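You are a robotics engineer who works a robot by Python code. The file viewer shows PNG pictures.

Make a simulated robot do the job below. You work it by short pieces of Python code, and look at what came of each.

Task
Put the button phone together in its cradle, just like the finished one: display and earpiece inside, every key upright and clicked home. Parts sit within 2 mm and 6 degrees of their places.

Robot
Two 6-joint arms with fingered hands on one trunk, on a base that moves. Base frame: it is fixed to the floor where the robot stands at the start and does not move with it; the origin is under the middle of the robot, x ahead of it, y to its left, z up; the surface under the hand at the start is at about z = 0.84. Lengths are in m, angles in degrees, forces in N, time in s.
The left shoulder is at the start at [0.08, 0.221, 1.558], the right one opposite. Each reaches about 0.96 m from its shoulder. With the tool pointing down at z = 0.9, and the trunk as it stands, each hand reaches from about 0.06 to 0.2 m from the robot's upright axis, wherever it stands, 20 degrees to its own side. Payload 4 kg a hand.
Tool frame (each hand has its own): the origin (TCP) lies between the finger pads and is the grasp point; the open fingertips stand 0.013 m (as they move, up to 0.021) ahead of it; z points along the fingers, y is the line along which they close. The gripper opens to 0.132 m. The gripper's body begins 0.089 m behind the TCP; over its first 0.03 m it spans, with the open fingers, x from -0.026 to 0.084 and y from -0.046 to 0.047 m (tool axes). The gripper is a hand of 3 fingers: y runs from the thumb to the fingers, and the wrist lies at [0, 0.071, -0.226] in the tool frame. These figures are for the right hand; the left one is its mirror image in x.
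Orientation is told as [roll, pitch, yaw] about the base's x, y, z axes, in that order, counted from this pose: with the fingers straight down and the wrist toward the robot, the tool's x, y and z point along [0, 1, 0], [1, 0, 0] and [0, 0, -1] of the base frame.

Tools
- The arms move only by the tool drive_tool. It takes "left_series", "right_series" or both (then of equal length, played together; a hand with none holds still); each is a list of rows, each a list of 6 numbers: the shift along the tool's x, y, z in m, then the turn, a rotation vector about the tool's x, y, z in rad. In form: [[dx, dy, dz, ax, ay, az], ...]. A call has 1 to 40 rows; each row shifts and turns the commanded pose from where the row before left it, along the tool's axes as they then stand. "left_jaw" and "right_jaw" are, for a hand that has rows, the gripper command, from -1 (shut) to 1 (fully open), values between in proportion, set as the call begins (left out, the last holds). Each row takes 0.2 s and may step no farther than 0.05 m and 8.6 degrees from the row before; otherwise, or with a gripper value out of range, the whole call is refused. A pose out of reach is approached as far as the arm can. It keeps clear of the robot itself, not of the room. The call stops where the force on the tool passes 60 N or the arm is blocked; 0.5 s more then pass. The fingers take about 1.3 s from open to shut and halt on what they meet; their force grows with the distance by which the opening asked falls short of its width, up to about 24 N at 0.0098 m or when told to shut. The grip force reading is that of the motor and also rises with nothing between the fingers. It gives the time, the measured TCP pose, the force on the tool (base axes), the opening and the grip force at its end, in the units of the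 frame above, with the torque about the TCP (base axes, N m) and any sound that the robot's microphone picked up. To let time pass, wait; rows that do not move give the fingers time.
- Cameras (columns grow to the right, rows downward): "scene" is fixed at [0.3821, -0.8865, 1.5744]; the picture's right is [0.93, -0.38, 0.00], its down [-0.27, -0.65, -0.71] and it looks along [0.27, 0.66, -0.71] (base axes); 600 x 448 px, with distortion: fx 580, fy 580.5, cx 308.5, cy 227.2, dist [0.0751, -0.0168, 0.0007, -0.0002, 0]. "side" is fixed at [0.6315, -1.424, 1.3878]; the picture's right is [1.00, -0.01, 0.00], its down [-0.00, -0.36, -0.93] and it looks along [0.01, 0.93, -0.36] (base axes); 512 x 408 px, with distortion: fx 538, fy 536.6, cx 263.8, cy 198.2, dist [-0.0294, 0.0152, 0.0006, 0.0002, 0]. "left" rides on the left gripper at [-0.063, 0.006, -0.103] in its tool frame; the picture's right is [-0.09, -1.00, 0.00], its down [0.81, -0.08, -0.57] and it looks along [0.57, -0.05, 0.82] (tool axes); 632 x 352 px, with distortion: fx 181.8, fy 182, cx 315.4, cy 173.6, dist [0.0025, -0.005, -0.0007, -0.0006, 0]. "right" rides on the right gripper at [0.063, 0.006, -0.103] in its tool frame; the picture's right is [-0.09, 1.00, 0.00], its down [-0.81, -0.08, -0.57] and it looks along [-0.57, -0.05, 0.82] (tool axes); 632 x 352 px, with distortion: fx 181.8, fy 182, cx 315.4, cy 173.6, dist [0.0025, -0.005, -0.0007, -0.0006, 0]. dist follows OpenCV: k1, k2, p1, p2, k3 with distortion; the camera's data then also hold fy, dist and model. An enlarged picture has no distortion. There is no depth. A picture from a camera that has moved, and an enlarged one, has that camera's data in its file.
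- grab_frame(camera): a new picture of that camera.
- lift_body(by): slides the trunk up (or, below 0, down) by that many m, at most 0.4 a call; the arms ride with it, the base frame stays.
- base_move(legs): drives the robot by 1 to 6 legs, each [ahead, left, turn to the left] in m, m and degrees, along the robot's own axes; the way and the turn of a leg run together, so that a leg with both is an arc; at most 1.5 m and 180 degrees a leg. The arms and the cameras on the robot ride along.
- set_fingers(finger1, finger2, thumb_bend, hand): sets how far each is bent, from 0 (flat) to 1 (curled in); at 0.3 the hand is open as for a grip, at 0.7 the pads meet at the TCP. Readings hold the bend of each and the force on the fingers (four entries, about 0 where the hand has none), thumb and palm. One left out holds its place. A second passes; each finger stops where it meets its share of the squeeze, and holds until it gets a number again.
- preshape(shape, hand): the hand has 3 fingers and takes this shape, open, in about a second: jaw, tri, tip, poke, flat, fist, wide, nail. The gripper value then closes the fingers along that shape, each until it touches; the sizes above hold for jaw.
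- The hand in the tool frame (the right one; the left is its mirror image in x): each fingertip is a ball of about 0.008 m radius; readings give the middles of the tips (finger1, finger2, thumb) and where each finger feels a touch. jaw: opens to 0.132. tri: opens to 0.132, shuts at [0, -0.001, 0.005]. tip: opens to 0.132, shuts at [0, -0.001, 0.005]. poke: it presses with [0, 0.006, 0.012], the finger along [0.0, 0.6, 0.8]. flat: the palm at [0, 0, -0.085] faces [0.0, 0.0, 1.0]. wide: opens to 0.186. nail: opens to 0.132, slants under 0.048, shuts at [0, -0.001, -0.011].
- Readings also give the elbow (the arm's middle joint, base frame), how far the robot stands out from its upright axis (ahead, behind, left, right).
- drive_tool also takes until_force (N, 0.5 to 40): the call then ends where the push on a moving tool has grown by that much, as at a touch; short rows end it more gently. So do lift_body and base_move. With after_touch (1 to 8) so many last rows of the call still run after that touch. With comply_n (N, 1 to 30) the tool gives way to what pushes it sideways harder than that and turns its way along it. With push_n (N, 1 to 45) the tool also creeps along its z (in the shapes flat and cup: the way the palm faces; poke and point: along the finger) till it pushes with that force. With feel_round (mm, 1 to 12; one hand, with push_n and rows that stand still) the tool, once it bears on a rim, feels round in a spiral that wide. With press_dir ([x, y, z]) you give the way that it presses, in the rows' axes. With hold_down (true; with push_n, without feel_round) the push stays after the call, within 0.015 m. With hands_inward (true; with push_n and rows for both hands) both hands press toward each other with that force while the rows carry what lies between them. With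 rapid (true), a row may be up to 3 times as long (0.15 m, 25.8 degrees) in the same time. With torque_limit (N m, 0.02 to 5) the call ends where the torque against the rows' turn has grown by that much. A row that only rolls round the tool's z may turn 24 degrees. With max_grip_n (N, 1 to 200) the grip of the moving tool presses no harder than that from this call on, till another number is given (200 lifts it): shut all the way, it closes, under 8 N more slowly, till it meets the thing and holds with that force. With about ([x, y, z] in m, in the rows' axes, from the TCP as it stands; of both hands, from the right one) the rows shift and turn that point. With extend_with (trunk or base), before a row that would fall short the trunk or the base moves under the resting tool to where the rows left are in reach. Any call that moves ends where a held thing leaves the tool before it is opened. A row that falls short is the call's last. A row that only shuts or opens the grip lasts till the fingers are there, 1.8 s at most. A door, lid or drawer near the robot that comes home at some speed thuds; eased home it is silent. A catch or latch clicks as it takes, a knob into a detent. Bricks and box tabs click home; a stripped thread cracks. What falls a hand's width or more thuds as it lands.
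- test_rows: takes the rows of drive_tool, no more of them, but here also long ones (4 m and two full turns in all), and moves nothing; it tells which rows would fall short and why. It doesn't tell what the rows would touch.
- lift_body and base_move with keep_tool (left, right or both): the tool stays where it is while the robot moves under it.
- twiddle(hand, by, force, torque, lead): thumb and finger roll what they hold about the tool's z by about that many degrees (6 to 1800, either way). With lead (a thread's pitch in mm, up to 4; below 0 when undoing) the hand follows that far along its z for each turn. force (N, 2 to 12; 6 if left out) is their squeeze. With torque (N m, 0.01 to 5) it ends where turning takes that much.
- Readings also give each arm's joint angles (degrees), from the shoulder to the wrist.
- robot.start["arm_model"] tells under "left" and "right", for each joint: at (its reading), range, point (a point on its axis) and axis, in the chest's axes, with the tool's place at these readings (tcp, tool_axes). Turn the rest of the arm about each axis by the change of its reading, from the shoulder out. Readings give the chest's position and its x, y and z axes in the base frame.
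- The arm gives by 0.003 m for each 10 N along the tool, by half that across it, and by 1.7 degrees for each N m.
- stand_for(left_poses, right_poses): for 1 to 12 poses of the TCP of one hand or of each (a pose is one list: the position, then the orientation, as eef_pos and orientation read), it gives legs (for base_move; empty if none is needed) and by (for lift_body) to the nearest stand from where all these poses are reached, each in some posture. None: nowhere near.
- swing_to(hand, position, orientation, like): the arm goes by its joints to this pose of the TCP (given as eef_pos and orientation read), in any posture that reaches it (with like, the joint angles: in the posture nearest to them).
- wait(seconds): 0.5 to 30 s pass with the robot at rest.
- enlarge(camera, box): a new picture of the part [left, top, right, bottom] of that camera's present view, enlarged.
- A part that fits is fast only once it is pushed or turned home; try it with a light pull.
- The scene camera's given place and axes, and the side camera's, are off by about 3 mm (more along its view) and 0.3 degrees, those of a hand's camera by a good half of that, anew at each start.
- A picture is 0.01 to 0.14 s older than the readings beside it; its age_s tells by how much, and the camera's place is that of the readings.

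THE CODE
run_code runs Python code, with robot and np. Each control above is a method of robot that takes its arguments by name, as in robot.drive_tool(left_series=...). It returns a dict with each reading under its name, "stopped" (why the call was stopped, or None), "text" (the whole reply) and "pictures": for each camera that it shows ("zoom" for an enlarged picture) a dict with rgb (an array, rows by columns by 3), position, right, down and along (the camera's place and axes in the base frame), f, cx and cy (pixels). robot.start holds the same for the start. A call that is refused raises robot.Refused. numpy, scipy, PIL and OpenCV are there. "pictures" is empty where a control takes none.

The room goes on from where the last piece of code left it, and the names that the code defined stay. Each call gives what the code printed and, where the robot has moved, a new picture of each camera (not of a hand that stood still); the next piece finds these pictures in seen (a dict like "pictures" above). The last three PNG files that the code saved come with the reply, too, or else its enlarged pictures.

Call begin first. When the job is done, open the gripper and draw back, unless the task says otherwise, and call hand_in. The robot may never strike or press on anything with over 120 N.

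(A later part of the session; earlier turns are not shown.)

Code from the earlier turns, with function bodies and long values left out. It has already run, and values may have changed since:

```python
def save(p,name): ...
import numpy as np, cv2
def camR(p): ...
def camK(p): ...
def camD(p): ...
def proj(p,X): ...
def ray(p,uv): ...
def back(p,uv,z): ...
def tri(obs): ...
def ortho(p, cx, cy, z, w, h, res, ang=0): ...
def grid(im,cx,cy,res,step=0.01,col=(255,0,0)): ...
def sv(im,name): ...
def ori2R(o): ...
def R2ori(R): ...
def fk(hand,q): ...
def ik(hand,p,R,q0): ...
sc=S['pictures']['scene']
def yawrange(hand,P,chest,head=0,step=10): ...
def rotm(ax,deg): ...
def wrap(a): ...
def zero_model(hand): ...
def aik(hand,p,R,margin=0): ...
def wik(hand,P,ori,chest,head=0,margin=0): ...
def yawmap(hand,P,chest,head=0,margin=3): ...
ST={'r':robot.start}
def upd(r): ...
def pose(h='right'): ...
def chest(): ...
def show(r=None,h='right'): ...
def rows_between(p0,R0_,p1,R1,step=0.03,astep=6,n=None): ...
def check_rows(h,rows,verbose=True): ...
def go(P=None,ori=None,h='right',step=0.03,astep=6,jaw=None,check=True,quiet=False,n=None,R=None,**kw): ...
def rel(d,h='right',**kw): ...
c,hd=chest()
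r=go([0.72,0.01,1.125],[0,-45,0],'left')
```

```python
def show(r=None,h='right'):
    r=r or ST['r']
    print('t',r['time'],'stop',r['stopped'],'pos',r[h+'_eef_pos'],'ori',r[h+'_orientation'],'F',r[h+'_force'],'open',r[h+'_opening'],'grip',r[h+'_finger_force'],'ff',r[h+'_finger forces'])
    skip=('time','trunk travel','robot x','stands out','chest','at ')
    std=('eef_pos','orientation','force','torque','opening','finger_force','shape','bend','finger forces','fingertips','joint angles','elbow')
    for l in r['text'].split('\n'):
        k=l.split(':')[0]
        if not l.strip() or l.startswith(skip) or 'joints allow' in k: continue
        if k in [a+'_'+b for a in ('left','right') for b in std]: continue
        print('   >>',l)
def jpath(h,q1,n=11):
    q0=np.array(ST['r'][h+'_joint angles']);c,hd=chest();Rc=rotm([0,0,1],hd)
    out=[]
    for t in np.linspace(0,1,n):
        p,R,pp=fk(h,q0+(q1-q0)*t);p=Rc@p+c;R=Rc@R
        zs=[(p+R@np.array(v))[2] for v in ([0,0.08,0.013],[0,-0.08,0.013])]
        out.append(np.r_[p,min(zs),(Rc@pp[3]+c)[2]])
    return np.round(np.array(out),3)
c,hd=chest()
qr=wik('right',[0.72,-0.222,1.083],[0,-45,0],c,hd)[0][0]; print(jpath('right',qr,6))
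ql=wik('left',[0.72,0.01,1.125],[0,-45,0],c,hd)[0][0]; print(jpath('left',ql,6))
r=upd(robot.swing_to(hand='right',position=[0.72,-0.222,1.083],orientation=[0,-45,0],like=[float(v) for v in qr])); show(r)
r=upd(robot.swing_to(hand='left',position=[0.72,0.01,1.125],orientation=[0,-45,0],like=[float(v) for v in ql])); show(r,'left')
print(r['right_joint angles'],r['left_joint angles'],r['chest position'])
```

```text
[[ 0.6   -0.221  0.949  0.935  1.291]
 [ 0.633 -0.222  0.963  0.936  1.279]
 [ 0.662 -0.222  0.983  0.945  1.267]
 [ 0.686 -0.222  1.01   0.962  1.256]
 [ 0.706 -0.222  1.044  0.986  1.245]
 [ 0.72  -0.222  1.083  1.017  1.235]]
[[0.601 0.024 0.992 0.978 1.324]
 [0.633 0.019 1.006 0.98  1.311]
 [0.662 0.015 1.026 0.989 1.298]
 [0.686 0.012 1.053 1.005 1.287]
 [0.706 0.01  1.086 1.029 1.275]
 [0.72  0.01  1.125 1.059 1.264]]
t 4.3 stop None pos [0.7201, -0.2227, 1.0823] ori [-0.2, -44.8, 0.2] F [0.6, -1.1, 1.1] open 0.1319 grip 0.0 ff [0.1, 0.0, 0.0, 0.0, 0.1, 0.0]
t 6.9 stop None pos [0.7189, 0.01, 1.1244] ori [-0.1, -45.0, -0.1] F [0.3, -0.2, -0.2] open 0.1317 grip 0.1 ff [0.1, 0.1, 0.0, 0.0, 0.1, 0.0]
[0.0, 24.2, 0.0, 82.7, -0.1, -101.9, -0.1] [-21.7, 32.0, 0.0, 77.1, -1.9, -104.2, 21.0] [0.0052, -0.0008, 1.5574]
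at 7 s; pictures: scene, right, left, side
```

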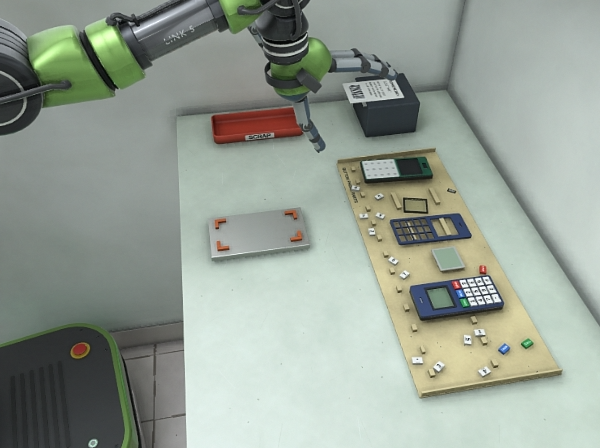

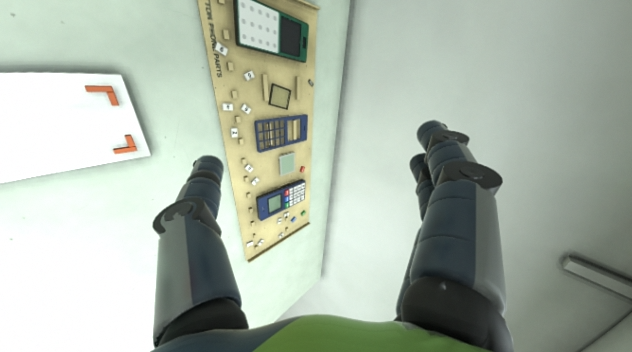

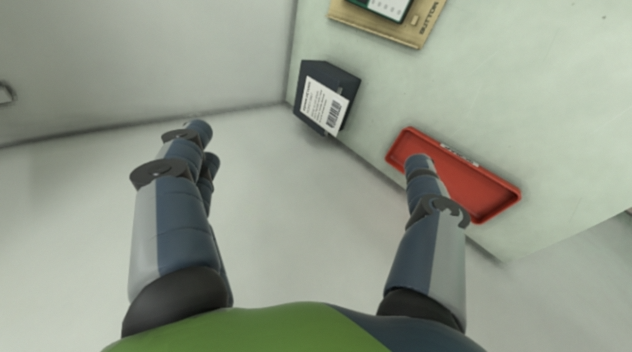

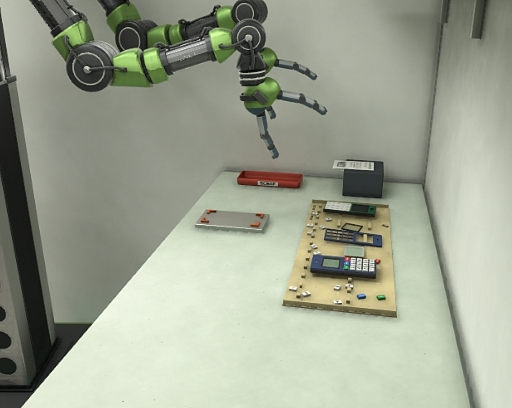

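```python
r=upd(robot.base_move(legs=[[0,-0.08,0],[0,-0.05,-12]])); show(r); print(r['robot x, y, heading'],r['chest position'],r['stands out'])
c,hd=chest()
for P,o in [([0.36,-0.05,1.02],[0,0,-135]),([0.34,0.0,1.0],[0,0,-130])]:
    s=wik('left',P,o,c,hd); print([(np.round(q),m) for q,m in s])
    if s: print(jpath('left',s[0][0],6))
```

```text
t 9.7 stop None pos [0.6519, -0.4931, 1.0842] ori [-0.3, -44.8, -11.8] F [0.5, -0.8, -0.7] open 0.1319 grip 0.0 ff [0.0, 0.1, 0.0, 0.0, 0.0, 0.0]
[-0.0062, -0.1305, -12.1] [0.0004, -0.1282, 1.5577] [0.787, 0.29, 0.316, 0.291]
[(array([ -30.,  -19.,    0.,  124.,  -41., -100., -102.]), np.float64(14.821749584762614)), (array([-30., -19.,   0., 124., 139., 100.,  78.]), np.float64(14.832448042907117))]
[[ 0.699 -0.266  1.129  1.063  1.261]
 [ 0.645 -0.26   1.09   1.026  1.225]
 [ 0.576 -0.238  1.055  0.999  1.199]
 [ 0.501 -0.195  1.027  0.985  1.184]
 [ 0.426 -0.131  1.013  0.987  1.182]
 [ 0.36  -0.05   1.02   1.007  1.19 ]]
[(array([ -24.,  -26.,    0.,  126.,  -40.,  -95., -100.]), np.float64(19.81975503398354)), (array([-24., -26.,   0., 126., 140.,  95.,  80.]), np.float64(19.830453492128072))]
[[ 0.699 -0.266  1.129  1.063  1.261]
 [ 0.646 -0.244  1.079  1.015  1.22 ]
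 [ 0.577 -0.209  1.037  0.981  1.194]
 [ 0.497 -0.156  1.005  0.963  1.182]
 [ 0.416 -0.085  0.99   0.964  1.185]
 [ 0.34   0.     1.     0.987  1.203]]
at 10 s; pictures: scene, right, left, side
```

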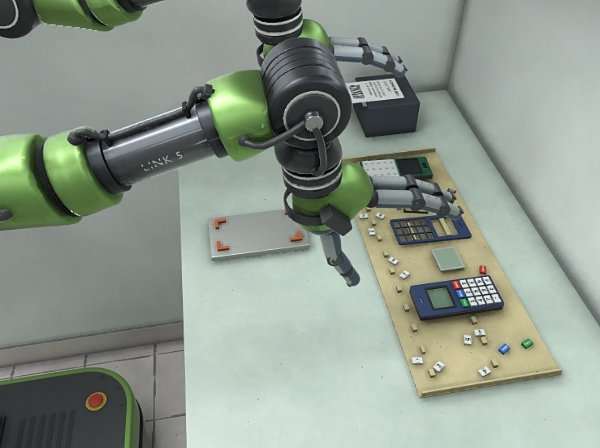

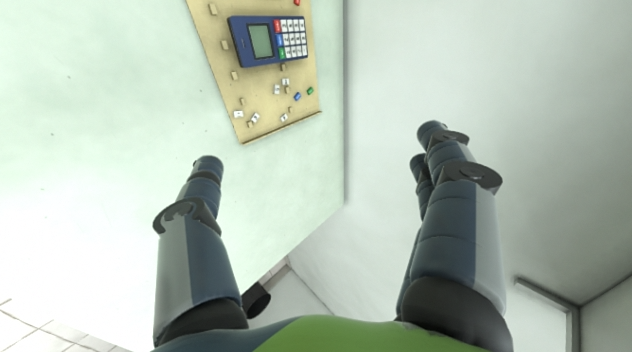

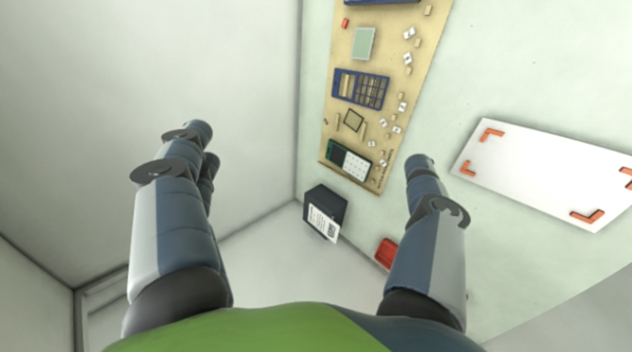

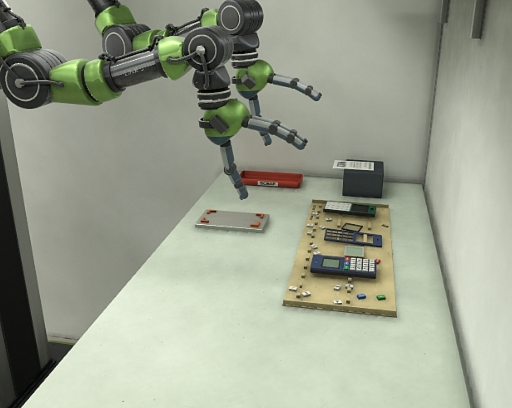

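```python
def swing(P,ori,h='right',branch=0,q=None):
    c,hd=chest()
    if q is None:
        s=wik(h,P,ori,c,hd)
        if not s: raise RuntimeError('no ik')
        s=[a for a in s if a[0][5]<0] if branch==0 else [a for a in s if a[0][5]>0]
        q=s[0][0]
    r=upd(robot.swing_to(hand=h,position=[float(v) for v in P],orientation=[float(v) for v in ori],like=[float(v) for v in q])); show(r,h); return r
r=swing([0.33,-0.05,1.02],[0,0,-135],'left')
```

```text
t 13.3 stop None pos [0.3309, -0.0504, 1.0204] ori [-0.1, -0.1, -134.9] F [-0.2, 0.2, -0.1] open 0.1317 grip 0.0 ff [0.0, 0.0, 0.0, 0.0, 0.0, 0.1]
at 13 s; pictures: scene, left, side
```

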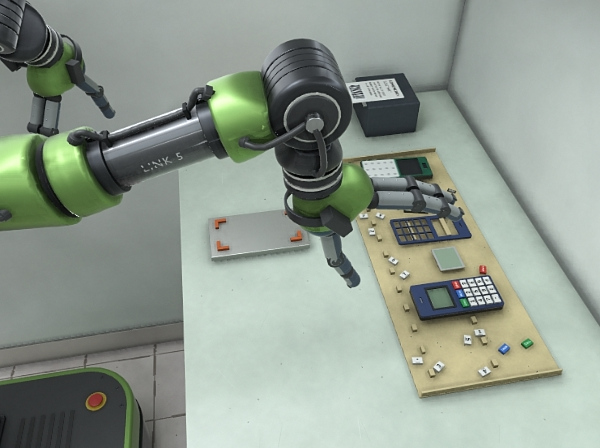

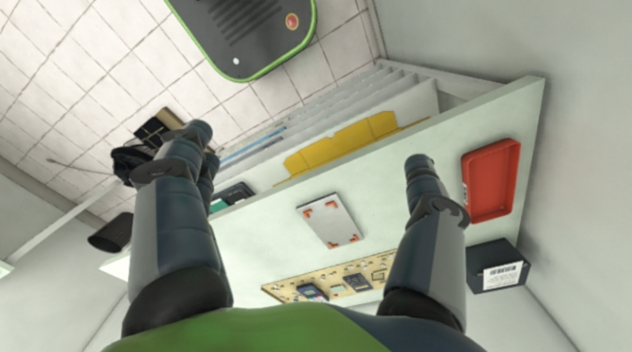

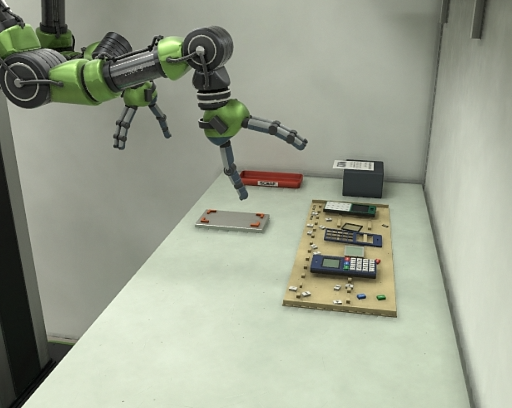

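```python
L=seen['left']
zz=robot.enlarge(camera='left',box=[170,0,470,200])['pictures']['zoom']
Rh=rotm([0,0,1],-12)
def loc(X): return np.round(Rh.T@(X-np.array([-0.0062,-0.1305,0])),3)
for uv in [(378,60),(300,100),(220,145)]:
    print(uv,[loc(back(L,uv,z)) for z in (0,0.05,0.1)])
for uv in [(290,55),(250,80)]:
    print('base',uv,[loc(back(L,uv,z)) for z in (0.2,0.3)])
for uv in [(545,77),(400,134),(230,213)]:
    print('edge',uv,[loc(back(L,uv,z)) for z in (0.84,)])
```

```text
(378, 60) [array([0.458, 0.437, 0.   ]), array([0.449, 0.425, 0.05 ]), array([0.44 , 0.414, 0.1  ])]
(300, 100) [array([ 0.441, -0.027,  0.   ]), array([ 0.433, -0.017,  0.05 ]), array([ 0.425, -0.008,  0.1  ])]
(220, 145) [array([ 0.441, -0.656,  0.   ]), array([ 0.433, -0.619,  0.05 ]), array([ 0.425, -0.582,  0.1  ])]
base (290, 55) [array([0.231, 0.064, 0.2  ]), array([0.234, 0.076, 0.3  ])]
base (250, 80) [array([ 0.228, -0.148,  0.2  ]), array([ 0.231, -0.113,  0.3  ])]
edge (545, 77) [array([0.432, 0.444, 0.84 ])]
edge (400, 134) [array([0.424, 0.245, 0.84 ])]
edge (230, 213) [array([ 0.437, -0.134,  0.84 ])]
at 13 s; pictures: 023_zoom.png
```

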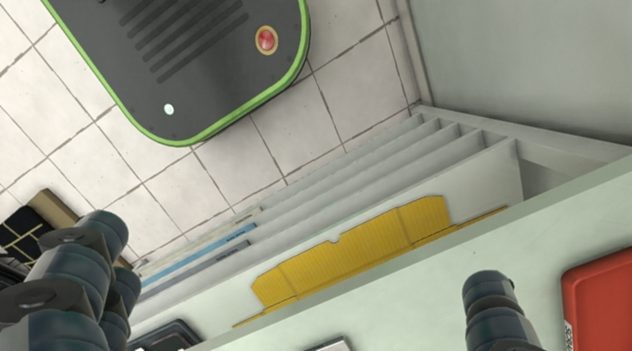

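```python
def q2pose(h,q):
    c,hd=chest();Rc=rotm([0,0,1],hd);p,R,_=fk(h,q);return Rc@p+c,R2ori(Rc@R)
qpark=np.array([-10,45,0,130,-10,-95,-100.])
P,o=q2pose('left',qpark);print(P,o); print(jpath('left',qpark,6))
B0=np.array([-0.0062,-0.1305,0])
def stand(lx,ly,lh,cz):
    c=Rh@np.array([lx,ly,0])+B0;c[2]=cz;return c,lh-12
pts={'cradle':(0.57,-0.185,0.865),'cradleN':(0.52,-0.175,0.865),'shell':(0.875,-0.125,0.86),'ear':(0.945,-0.22,0.845),'lens':(0.86,-0.226,0.845),'cover':(0.853,-0.29,0.85),'k6':(0.78,-0.14,0.845),'end':(0.886,-0.405,0.845),'call':(0.862,-0.553,0.845),'star':(0.70,-0.52,0.845)}
print(' '*14+''.join('%-10d'%y for y in range(-180,180,60)))
for s in [(0.13,-0.05,40,1.35),(0.13,-0.05,40,1.25),(0.13,0.02,40,1.3),(0.13,-0.15,40,1.25)]:
    c,hd=stand(*s);print(s,c)
    for k,P in pts.items(): print('   %-10s'%k,yawmap('right',P,c,hd))
```

```text
[ 0.63928827 -0.19538778  1.60488566] [  75.609349      1.93216305 -143.15191678]
[[ 0.328 -0.049  1.021  1.008  1.197]
 [ 0.417 -0.133  1.09   1.07   1.182]
 [ 0.504 -0.19   1.191  1.168  1.188]
 [ 0.576 -0.217  1.316  1.296  1.214]
 [ 0.624 -0.217  1.458  1.445  1.259]
 [ 0.639 -0.195  1.605  1.599  1.321]]
              -180      -120      -60       0         60        120       
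(0.13, -0.05, 40, 1.35) [ 0.1105636 -0.2064359  1.35     ]
   cradle     BBnn...nnnBBBBBBBBB.................................BBBBBBBB
   cradleN    BBBnn...nnnBBBBBBBBB.................................BBBBBBB
   shell      nnn...nnBBBBBBBBBBBBBBB.......................BBBBBBBBBBBBBB
   ear        n...nnBBBBBBBBB...................................BBBBBBBBBn
   lens       n...nnnBBBBBBBBBBBBBBBB...................BBBBBBBBBBBBBBBBBn
   cover      ...nnnBBBBBBBBBBBBBB.......................BBBBBBBBBBBBBBBnn
   k6         nnn...nnnBBBBBBBBBBBBB.........................BBBBBBBBBBBBB
   end        .nnnBBBBBBBBBBBBBBBBBBB.............BBBBBBBBBBBBBBBBBBBBnn..
   call       nnBBBBBBBBBBBBBBBBBB...............BBBBBBBBBBBBBBBBBBnnn...n
   star       nBBBBBBBBBBBB.............................BBBBBBBBBBBnnn...n
(0.13, -0.05, 40, 1.25) [ 0.1105636 -0.2064359  1.25     ]
   cradle     BBnn....nnBBBBB.........................................BBBB
   cradleN    BB..........BBBB..........................................BB
   shell      nn....nnnBBBBBBBBBBBBB.........................BBBBBBBBBBBBB
   ear        n...nnnBBBBBBBBBBBB...........................BBBBBBBBBBBBnn
   lens       n....nnBBBBBBBBBBB.............................BBBBBBBBBBBnn
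   cover      ....nnBBBBBBBBBBB..............................BBBBBBBBBBnnn
   k6         nnn...nnnBBBBBBBBBB...............................BBBBBBBBBB
   end        ..nnBBBBBBBBBBBB............................BBBBBBBBBBBnnn..
   call       nnBBBBBBBBBBBB...........................BBBBBBBBBBBBnnn...n
   star       nBBBBBBBB....................................BBBBBBBBnn....n
(0.13, 0.02, 40, 1.3) [ 0.12511742 -0.13796557  1.3       ]
   cradle     nnn...nnBBBBBBBB.....................................BBBBBBB
   cradleN    ............BBBBB.....................................BBBBB.
   shell      nn...nnnBBBBBBBBBBBBB.........................BBBBBBBBBBBBBn
   ear        ...nnnBBBBBBBBBBBBBB.......................BBBBBBBBBBBBBBnnn
   lens       ...nnnBBBBBBBBBBBB...........................BBBBBBBBBBBBnnn
   cover      ..nnnBBBBBBBBBBBB............................BBBBBBBBBBBnnn.
   k6         nn...nnnBBBBBBBBBB...............................BBBBBBBBBBn
   end        nnnBBBBBBBBBBBBBB........................BBBBBBBBBBBBBnnn...
   call       nBBBBBBBBBBBBBBB.....................BBBBBBBBBBBBBBBnnn...nn
   star       BBBBBBBBBB................................BBBBBBBBBnnn...nnn
(0.13, -0.15, 40, 1.25) [ 0.08977243 -0.30425066  1.25      ]
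   cradle     BBBnn.....nnBBBBBB.......................................BBB
   cradleN    BBBBnn.....nnBBBBBB.......................................BB
   shell      Bnnn...nnnBBBBBBBBBB...............................BBBBBBBBB
   ear        nn...nnnBBBBBB.......................................BBBBBBB
   lens       nn....nnnBBBBBBBBBBBBBB......................BBBBBBBBBBBBBBB
   cover      n....nnnBBBBBBBBBBBB...........................BBBBBBBBBBBBn
   k6         Bnnn....nnBBBBBBBBBBBB...........................BBBBBBBBBBB
   end        ...nnnBBBBBBBBBBBBB.........................BBBBBBBBBBBBBnnn
   call       .nnnBBBBBBBBBBB............................BBBBBBBBBBBBnn...
   star       .nnnBBBBBBB....................................BBBBBBBBnn...
at 13 s; pictures: none, as the robot has not moved
```

```python
ol=[(70,0),(100,60),(130,115),(160,141),(190,145),(240,115),(290,80),(307,45),(303,5)]
for z in (0.2,0.3):
    X=np.array([loc(back(zz,uv,z)) for uv in ol]); print(X[:,:2].tolist())
    print('ahead when turned 40:',(X[:,0]*np.cos(np.radians(40))-X[:,1]*np.sin(np.radians(40))).max())
for uv in [(420,107),(290,180),(150,257)]: print(loc(back(zz,uv,0)),loc(back(zz,uv,0.08)))
print(tri([(zz,(266,40)),(seen['scene'],(96,401))]))
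r=swing(P if False else q2pose('left',qpark)[0],q2pose('left',qpark)[1],'left',q=qpark); print(r['left_joint angles'],r['stands out'])
```

```text
[[-0.108, -0.206], [-0.006, -0.23], [0.107, -0.25], [0.186, -0.224], [0.23, -0.16], [0.234, -0.005], [0.23, 0.141], [0.191, 0.207], [0.129, 0.23]]
ahead when turned 40: 0.2864686909899147
[[-0.068, -0.164], [0.022, -0.186], [0.123, -0.203], [0.194, -0.18], [0.233, -0.124], [0.237, 0.015], [0.233, 0.145], [0.198, 0.203], [0.142, 0.224]]
ahead when turned 40: 0.2643143917086588
[0.463 0.447 0.   ] [0.448 0.428 0.08 ]
[ 0.465 -0.002  0.   ] [0.451 0.01  0.08 ]
[ 0.464 -0.63   0.   ] [ 0.449 -0.573  0.08 ]
(array([ 0.17066318, -0.03168091,  0.2695173 ]), [array([1. , 1.3]), array([-1.2,  0.4])])
t 16.5 stop None pos [0.6394, -0.1967, 1.6045] ori [75.4, 1.8, -143.4] F [-0.3, 0.4, 0.6] open 0.1317 grip 0.1 ff [0.0, 0.0, 0.1, 0.0, 0.0, 0.0]
[-10.0, 45.3, 0.0, 131.1, -9.9, -96.1, -100.4] [0.787, 0.29, 0.304, 0.293]
at 16 s; pictures: scene, left, side
```

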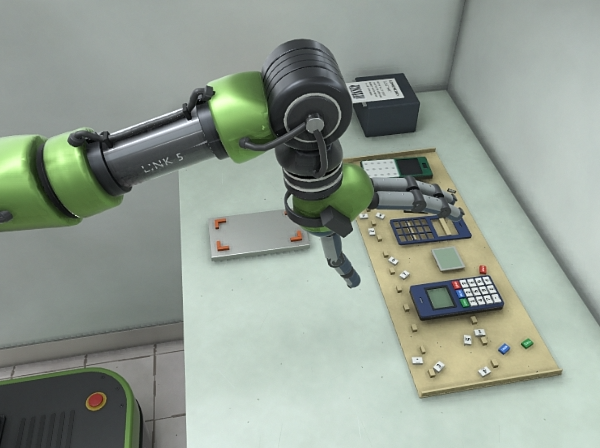

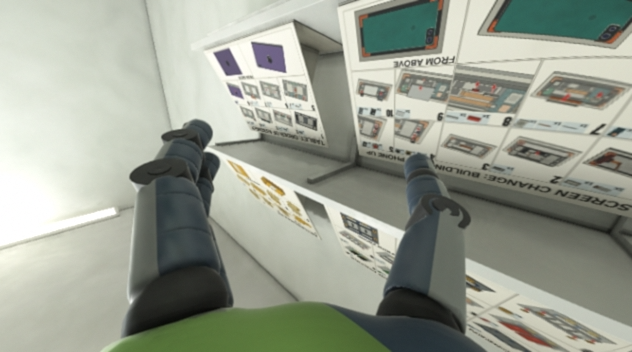

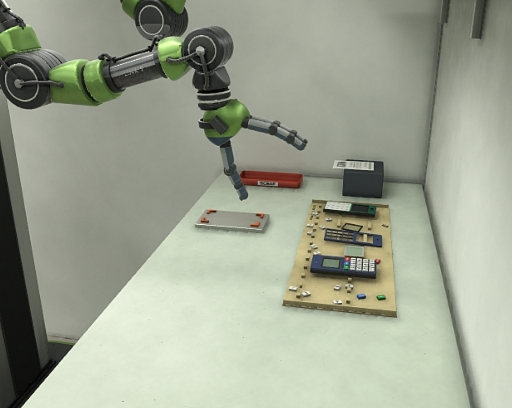

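```python
L1=seen['left']
a=robot.enlarge(camera='left',box=[180,0,420,160])['pictures']['zoom']; sv(a['rgb'][::-1,::-1],'a.png')
a=robot.enlarge(camera='left',box=[330,0,632,230])['pictures']['zoom']; sv(a['rgb'][::-1,::-1],'b.png')
a=robot.enlarge(camera='left',box=[210,140,632,352])['pictures']['zoom']; sv(a['rgb'][::-1,::-1],'c.png')
print(L1['position'],L1['along'])
```

```text
[ 0.5655 -0.1072  1.5683] [ 0.5918 -0.7259  0.3505]
at 16 s; pictures: a.png, b.png, c.png
```

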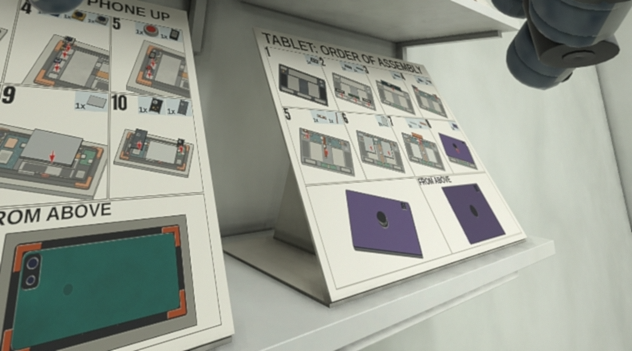

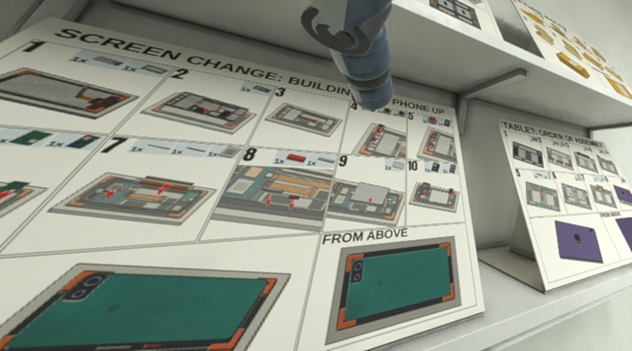

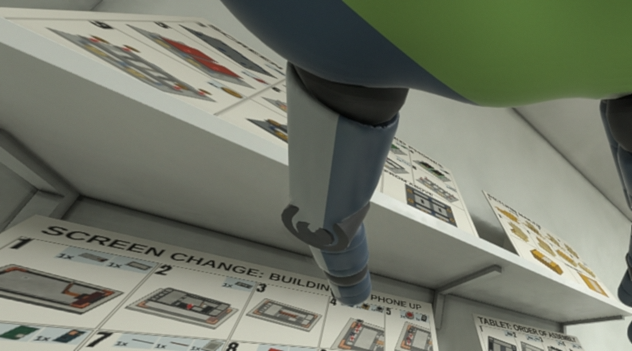

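```python
q2=np.array([5,25,0,140,-10,-85,-100.])
P,o=q2pose('left',q2);print(P,o,loc(P)); print(jpath('left',q2,4))
r=swing(P,o,'left',q=q2)
```

```text
[ 0.65169326 -0.0462403   1.5008824 ] [  74.6152481     3.26596658 -128.49241959] [0.626 0.219 1.501]
[[ 0.635 -0.194  1.609  1.603  1.323]
 [ 0.649 -0.145  1.571  1.564  1.29 ]
 [ 0.655 -0.095  1.534  1.527  1.261]
 [ 0.652 -0.046  1.501  1.493  1.236]]
t 18.6 stop None pos [0.6507, -0.0464, 1.5014] ori [74.9, 3.2, -128.7] F [-0.3, 0.4, -0.2] open 0.1317 grip 0.0 ff [0.0, 0.0, 0.0, 0.1, 0.1, 0.0]
at 19 s; pictures: scene, left, side
```

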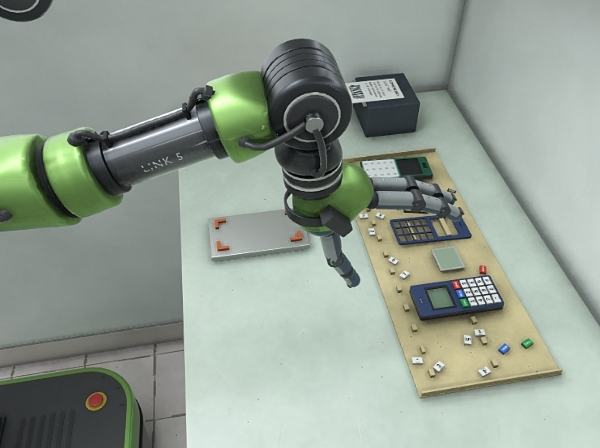

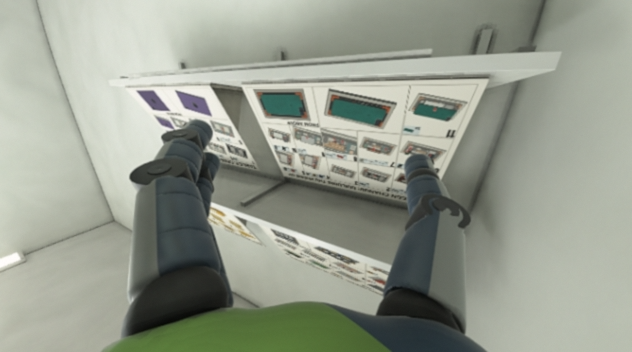

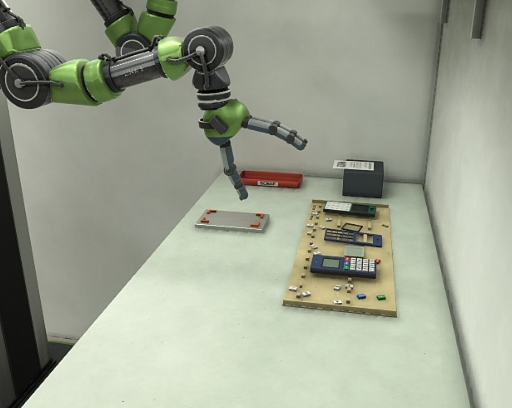

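```python
L2=seen['left']
for u1,u2 in [((297,21),(213,84)),((205,50),(124,87)),((191,50),(110,81))]:
    X,e=tri([(L1,u1),(L2,u2)]);print(X,loc(X),e)
a=robot.enlarge(camera='left',box=[200,190,400,305])['pictures']['zoom']; sv(a['rgb'][::-1,::-1],'a.png')
```

```text
[ 0.79409016 -0.46898225  1.42108024] [ 0.853 -0.165  1.421] [array([0.5, 0.4]), array([-0.5, -0.2])]
[ 0.69823176 -0.86142519  1.42449463] [ 0.841 -0.568  1.424] [array([-0.4, -0.1]), array([0.5, 0.1])]
[ 0.68861498 -1.05199209  1.3975248 ] [ 0.871 -0.757  1.398] [array([1.1, 0.2]), array([-1.3, -0.1])]
at 19 s; pictures: a.png
```

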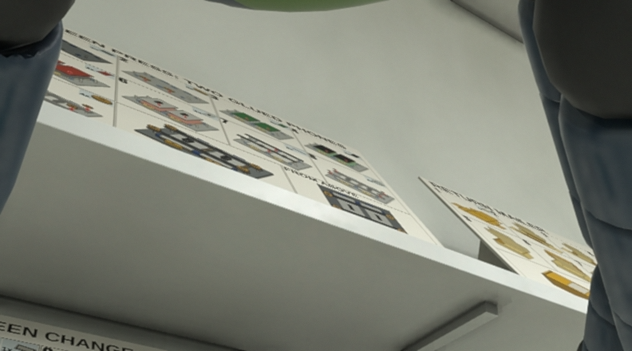

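```python
cN,hN=stand(0.125,-0.05,40,1.40)
s=wik('right',[0.68,-0.27,1.0],[0,0,-110],cN,hN);print(s)
qr=s[0][0]; P,o=q2pose('right',qr); print(P,o,loc(P)); print(jpath('right',qr,6))
ql=np.array([-30,25,0,140,-10,-85,-100.]); Pl,ol_=q2pose('left',ql); print(Pl,loc(Pl))
for h,q in (('right',qr),('left',ql)):
    p,R,pp=fk(h,q); Rc=rotm([0,0,1],hN)
    print(h,[loc(Rc@x+cN).tolist() for x in (pp[1],pp[3],pp[5],p)])
```

```text
[(array([  23.76409819,    8.62640789,    0.        ,  120.95248191,
         37.68228482, -106.72076511,  132.95378809]), np.float64(8.279234890355625)), (array([  23.76409819,    8.62640789,    0.        ,  120.95248191,
       -142.31423589,  106.73085719,  -47.04896794]), np.float64(8.269142805614877))]
[ 0.39775967 -0.54931134  1.15845147] [-6.05399557e-05 -2.26906019e-04 -1.50099827e+02] [ 0.482 -0.326  1.158]
[[ 0.651 -0.495  1.089  1.023  1.234]
 [ 0.616 -0.55   1.108  1.044  1.224]
 [ 0.563 -0.586  1.12   1.065  1.215]
 [ 0.504 -0.597  1.128  1.088  1.207]
 [ 0.447 -0.583  1.139  1.114  1.2  ]
 [ 0.398 -0.549  1.158  1.145  1.194]]
[ 0.48803608 -0.32964402  1.5007094 ] [ 0.525 -0.092  1.501]
right [[0.323, -0.171, 1.401], [0.415, -0.144, 1.036], [0.69, -0.064, 1.226], [0.7, 0.006, 1.0]]
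left [[0.039, 0.168, 1.4], [0.23, 0.202, 1.077], [0.353, 0.223, 1.398], [0.582, 0.213, 1.342]]
at 19 s; pictures: none, as the robot has not moved
```

```python
r=swing(P,o,'right',q=qr)
r=swing(Pl,ol_,'left',q=ql)
r=upd(robot.base_move(legs=[[0,-0.05,0],[0,0,40]])); show(r); print(r['robot x, y, heading'],r['chest position'],r['stands out'])
```

```text
t 21.8 stop None pos [0.3972, -0.5499, 1.159] ori [0.2, 0.2, -150.1] F [-0.2, 0.1, 0.3] open 0.1319 grip 0.1 ff [0.0, 0.1, 0.1, 0.1, 0.0, 0.0]
t 24.3 stop None pos [0.4879, -0.3307, 1.5018] ori [74.3, 3.3, -163.2] F [0.1, 0.3, -0.2] open 0.1317 grip 0.1 ff [0.0, 0.1, 0.0, 0.0, 0.0, 0.1]
t 27.4 stop None pos [0.5629, -0.2407, 1.1587] ori [-0.1, 0.1, -109.9] F [0.3, 0.8, 0.9] open 0.1319 grip 0.0 ff [0.0, 0.0, 0.0, 0.1, 0.0, 0.0]
[-0.0155, -0.1794, 27.8] [-0.0125, -0.1783, 1.5589] [0.605, 0.29, 0.317, 0.434]
at 27 s; pictures: scene, right, left, side
```

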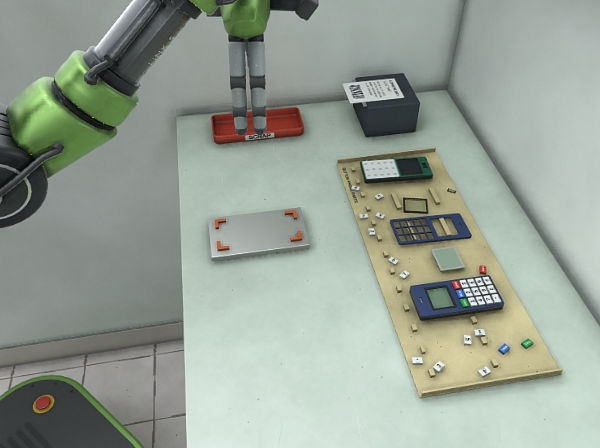

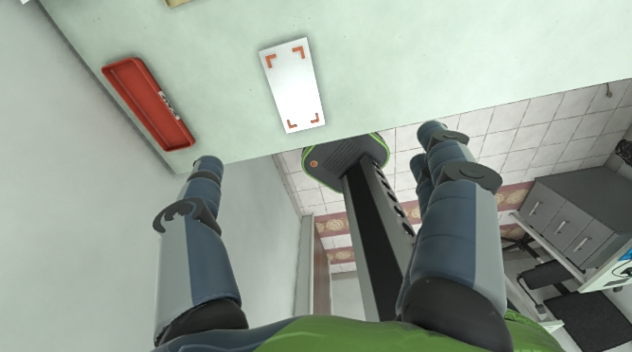

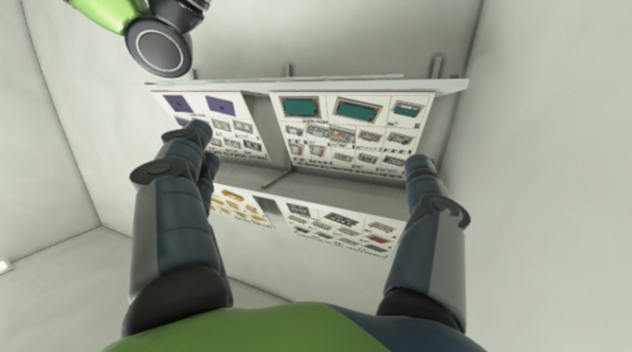

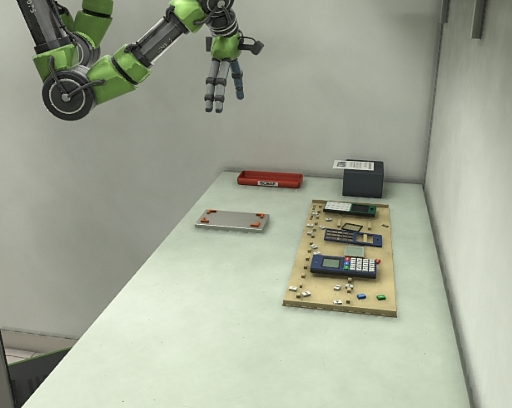

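```python
r=upd(robot.lift_body(by=-0.158)); show(r)
r=upd(robot.base_move(legs=[[0.094,-0.079,0]])); show(r); print(r['robot x, y, heading'],r['chest position'],r['stands out'],r['right_elbow'],r['left_eef_pos'])
```

```text
t 29.7 stop None pos [0.5652, -0.2402, 1.002] ori [0.0, 0.2, -110.0] F [-0.1, 0.5, -0.8] open 0.1319 grip 0.1 ff [0.0, 0.0, 0.0, 0.0, 0.0, 0.0]
t 31.8 stop None pos [0.6818, -0.2659, 1.0008] ori [0.0, 0.1, -109.9] F [0.1, 0.2, -0.5] open 0.1319 grip 0.0 ff [0.0, 0.0, 0.1, 0.1, 0.0, 0.1]
[0.1025, -0.2016, 28.1] [0.1063, -0.2023, 1.3997] [0.604, 0.29, 0.318, 0.432] [0.373, -0.3536, 1.0331] [0.6087, -0.0379, 1.3442]
at 32 s; pictures: scene, right, left, side
```

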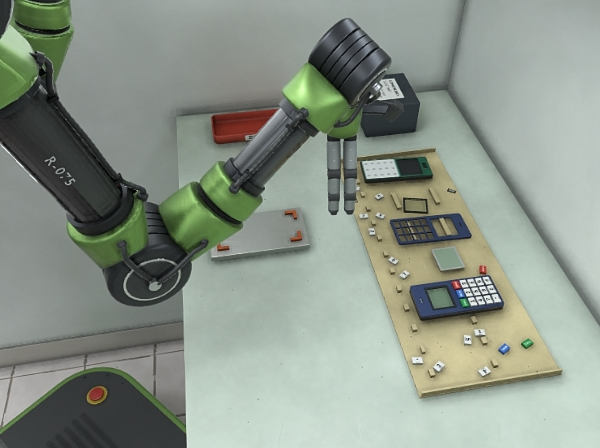

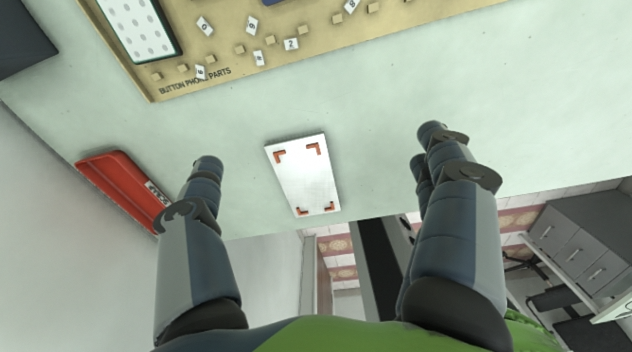

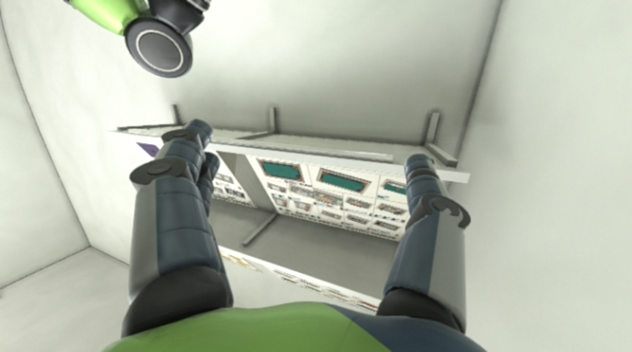

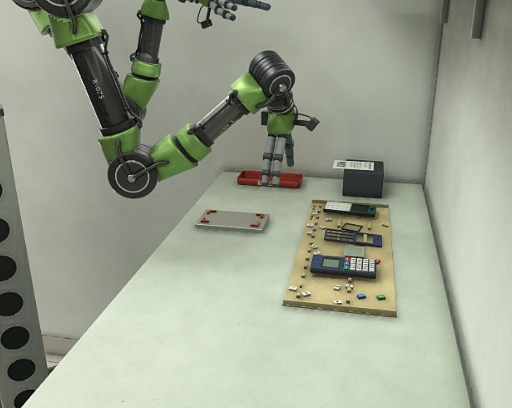

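```python
def zoomat(cam,X,w=None,p=None):
    if p is None: p=robot.grab_frame(camera=cam)['pictures'][cam]
    H,W=p['rgb'].shape[:2]
    w=w or W/6; h=w*H/W
    u,v=proj(p,np.array(X,float))
    l=float(np.clip(u-w/2,0,W-w));t=float(np.clip(v-h/2,0,H-h))
    return robot.enlarge(camera=cam,box=[int(round(l)),int(round(t)),int(round(l+w)),int(round(t+h))])['pictures']['zoom']
r=upd(robot.preshape(shape='nail',hand='right')); print(r['right_fingertips'],r['right_opening'],r['right_bend'])
ims=[]
for j in (-0.4,-0.6,-0.8,-1):
    r=upd(robot.drive_tool(right_series=[[0]*6]*4,right_jaw=j)); print(j,r['right_fingertips'],r['right_opening'],r['right_bend'],r['right_finger_force'])
    if j in (-0.6,-1):
        ims.append(robot.enlarge(camera='right',box=[210,90,420,207])['pictures']['zoom']['rgb'])
sv(np.vstack(ims),'a.png')
a=zoomat('scene',pose()[0]+[0,0,0.02]); sv(a,'b.png')
a=zoomat('side',pose()[0]+[0,0,0.02]); sv(a,'c.png')
```

```text
[[0.0122, 0.0736, 0.0051], [-0.0122, 0.0735, 0.006], [0.0004, -0.0751, 0.0037]] 0.1319 [0.3, 0.3, 0.3]
-0.4 [[0.0124, 0.0279, -0.0108], [-0.013, 0.0288, -0.0114], [-0.0002, -0.029, -0.0109]] 0.0394 [0.62, 0.62, 0.48] 0.0
-0.6 [[0.012, 0.0225, -0.0099], [-0.0127, 0.0217, -0.0104], [0.0004, -0.0218, -0.0111]] 0.0269 [0.67, 0.67, 0.48] 0.1
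-0.8 [[0.0118, 0.0141, -0.0119], [-0.0117, 0.0138, -0.0107], [-0.001, -0.0167, -0.0122]] 0.0134 [0.72, 0.72, 0.52] 0.0
-1 [[0.0124, 0.0034, -0.0125], [-0.0122, 0.0029, -0.0125], [0.0001, -0.002, -0.0142]] 0.0001 [0.77, 0.77, 0.63] 24.3
at 42 s; pictures: scene, right, side, a.png, b.png, c.png
```

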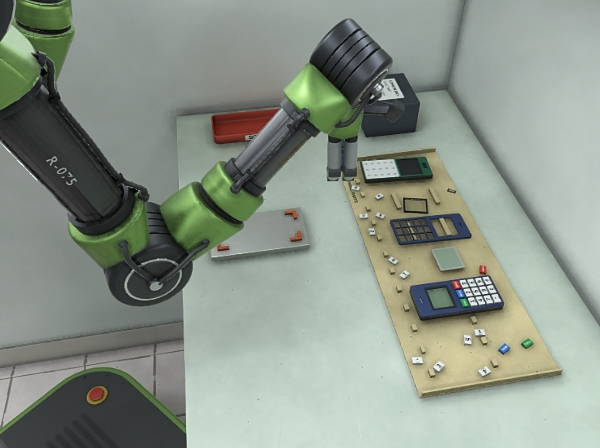

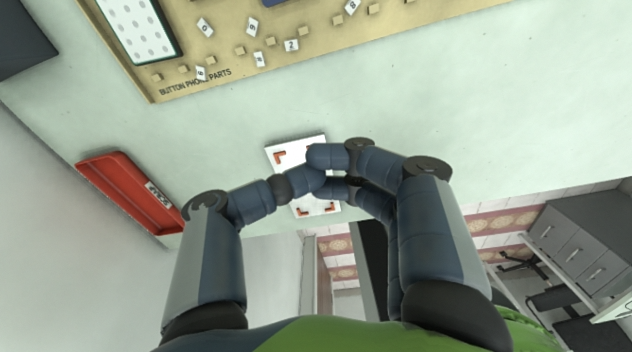

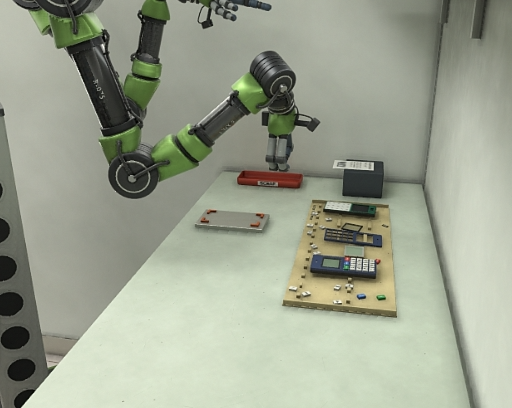

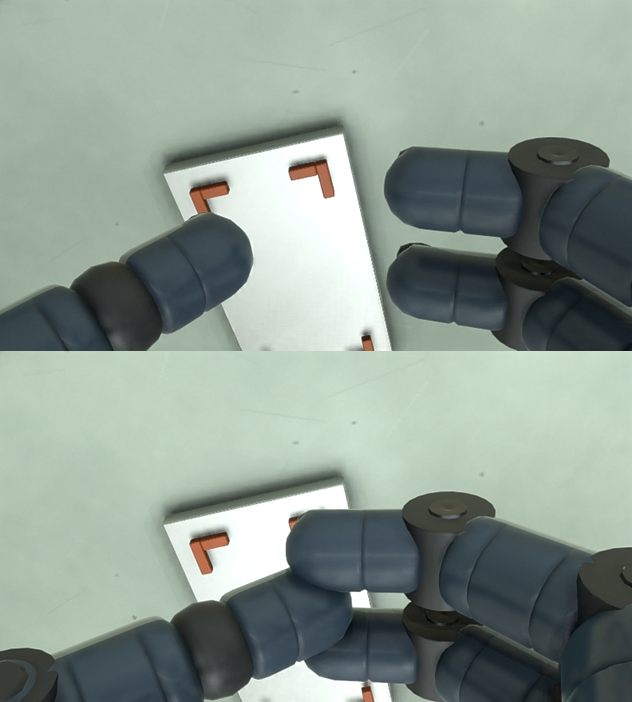

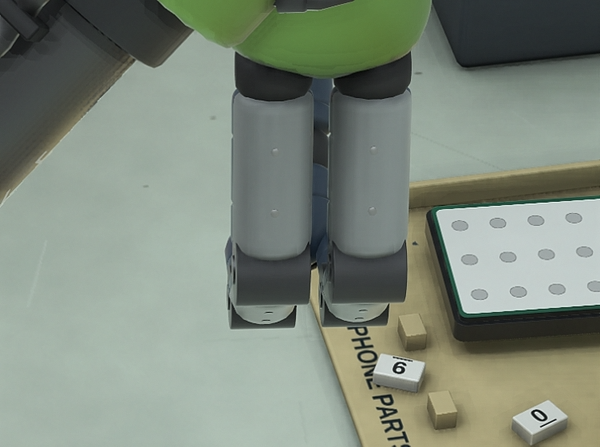

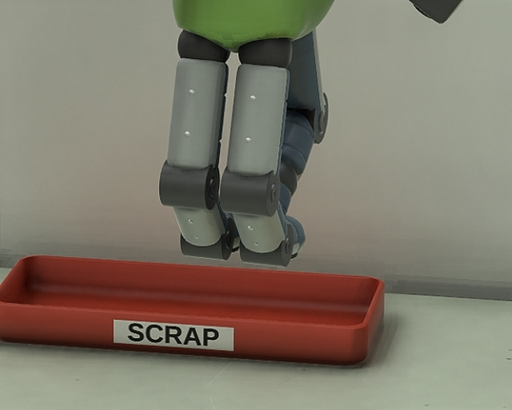

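```python
r=upd(robot.preshape(shape='tip',hand='right')); print(r['right_fingertips'],r['right_opening'],r['right_bend'])
ims=[]
for j in (-0.4,-0.6,-0.8,-1):
    r=upd(robot.drive_tool(right_series=[[0]*6]*4,right_jaw=j)); print(j,r['right_fingertips'],r['right_opening'],r['right_bend'],r['right_finger_force'])
    if j in (-0.8,-1):
        ims.append(robot.enlarge(camera='right',box=[210,70,420,187])['pictures']['zoom']['rgb'])
sv(np.vstack(ims),'a.png')
a=zoomat('scene',pose()[0]+[0,0,0.02]); sv(a,'b.png')
r=upd(robot.preshape(shape='poke',hand='right')); print(r['right_fingertips'],r['right_opening'],r['right_bend'])
a=zoomat('side',pose()[0]+[0,0,0.02]); sv(a,'c.png')
```

```text
[[0.0115, 0.0711, 0.0079], [-0.0116, 0.0709, 0.0071], [0.0001, -0.0708, 0.0047]] 0.1307 [0.32, 0.32, 0.31]
-0.4 [[0.012, 0.0276, 0.005], [-0.0119, 0.0278, 0.0054], [0.0001, -0.0291, 0.0041]] 0.0394 [0.58, 0.58, 0.58] 0.0
-0.6 [[0.0122, 0.021, 0.0046], [-0.0129, 0.0214, 0.0057], [-0.0001, -0.0217, 0.0037]] 0.0256 [0.62, 0.62, 0.62] 0.1
-0.8 [[0.012, 0.0134, 0.0049], [-0.0119, 0.014, 0.0055], [-0.0002, -0.0162, 0.0035]] 0.0137 [0.67, 0.67, 0.66] 0.1
-1 [[0.0123, 0.0021, 0.0025], [-0.0121, 0.0021, 0.0031], [-0.0001, -0.001, 0.0003]] 0.0001 [0.73, 0.73, 0.73] 24.0
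[[0.0123, 0.0121, -0.0189], [-0.0129, 0.0131, -0.0189], [-0.0004, 0.0256, -0.0112]] 0.0001 [0.75, 0.75, 0.7]
at 54 s; pictures: scene, side, a.png, b.png, c.png
```

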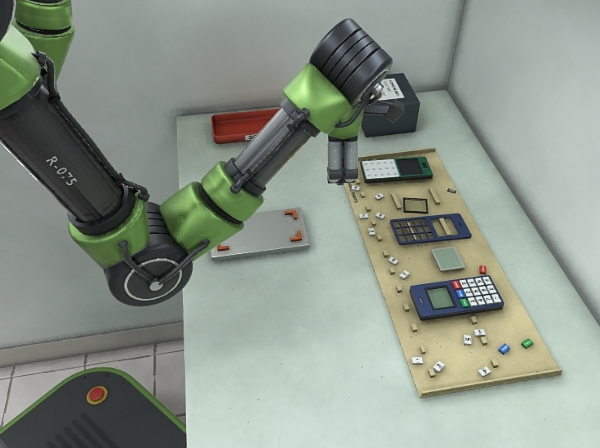

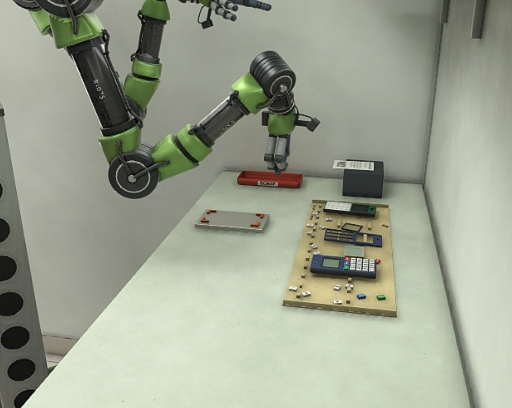

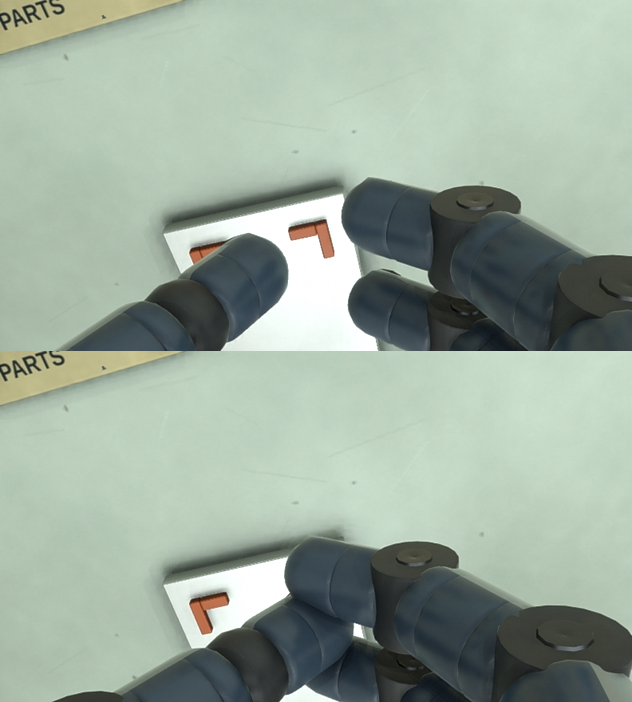

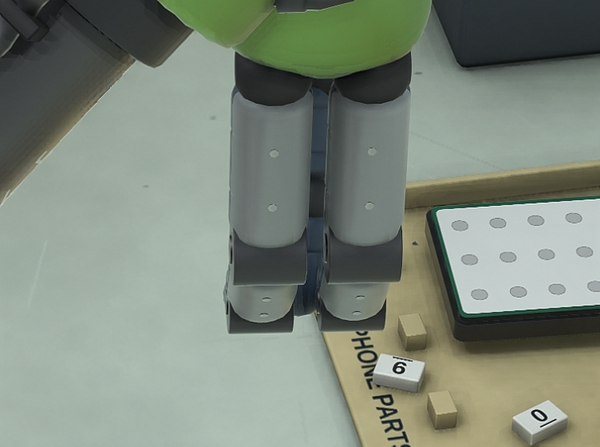

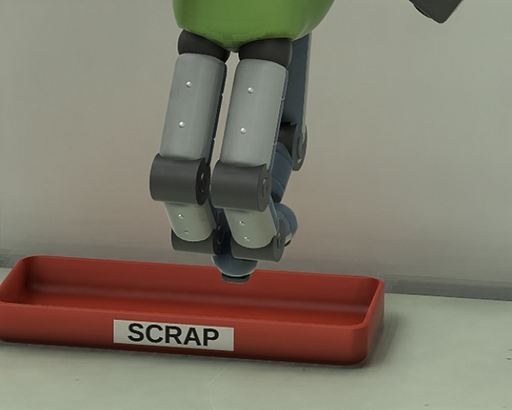

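```python
r=upd(robot.preshape(shape='nail',hand='right'))
Pv=np.array([0.66,-0.5,1.08]); v=Pv-sc['position']; v/=np.linalg.norm(v)
x=-v; y=np.cross([0,0,-1.],x); y/=np.linalg.norm(y); z=np.cross(x,y)
Rv=np.c_[x,y,z]; print(Rv,R2ori(Rv))
c,hd=chest()
s=wik('right',Pv,R2ori(Rv),c,hd); print(s)
for q,m in s: print(jpath('right',q,9))
```

```text
[[-0.4049102  -0.81191269 -0.42053003]
 [-0.56314427  0.58377888 -0.58486814]
 [ 0.72035842  0.         -0.69360201]] [ 46.08408017   0.         144.28322976]
[(array([ 23.35258494,  14.91859136,   0.        , 114.40575467,
       120.46232403, 103.6976056 ,  -6.60305607]), np.float64(11.302394399162267))]
[[ 0.68  -0.266  1.004  0.99   1.035]
 [ 0.784 -0.211  1.069  1.027  1.037]
 [ 0.857 -0.205  1.174  1.119  1.038]
 [ 0.893 -0.262  1.271  1.21   1.04 ]
 [ 0.895 -0.362  1.317  1.249  1.041]
 [ 0.866 -0.464  1.294  1.219  1.043]
 [ 0.813 -0.528  1.221  1.147  1.044]
 [ 0.741 -0.536  1.136  1.085  1.046]
 [ 0.66  -0.5    1.08   1.071  1.048]]
at 55 s; pictures: scene, right, side
```

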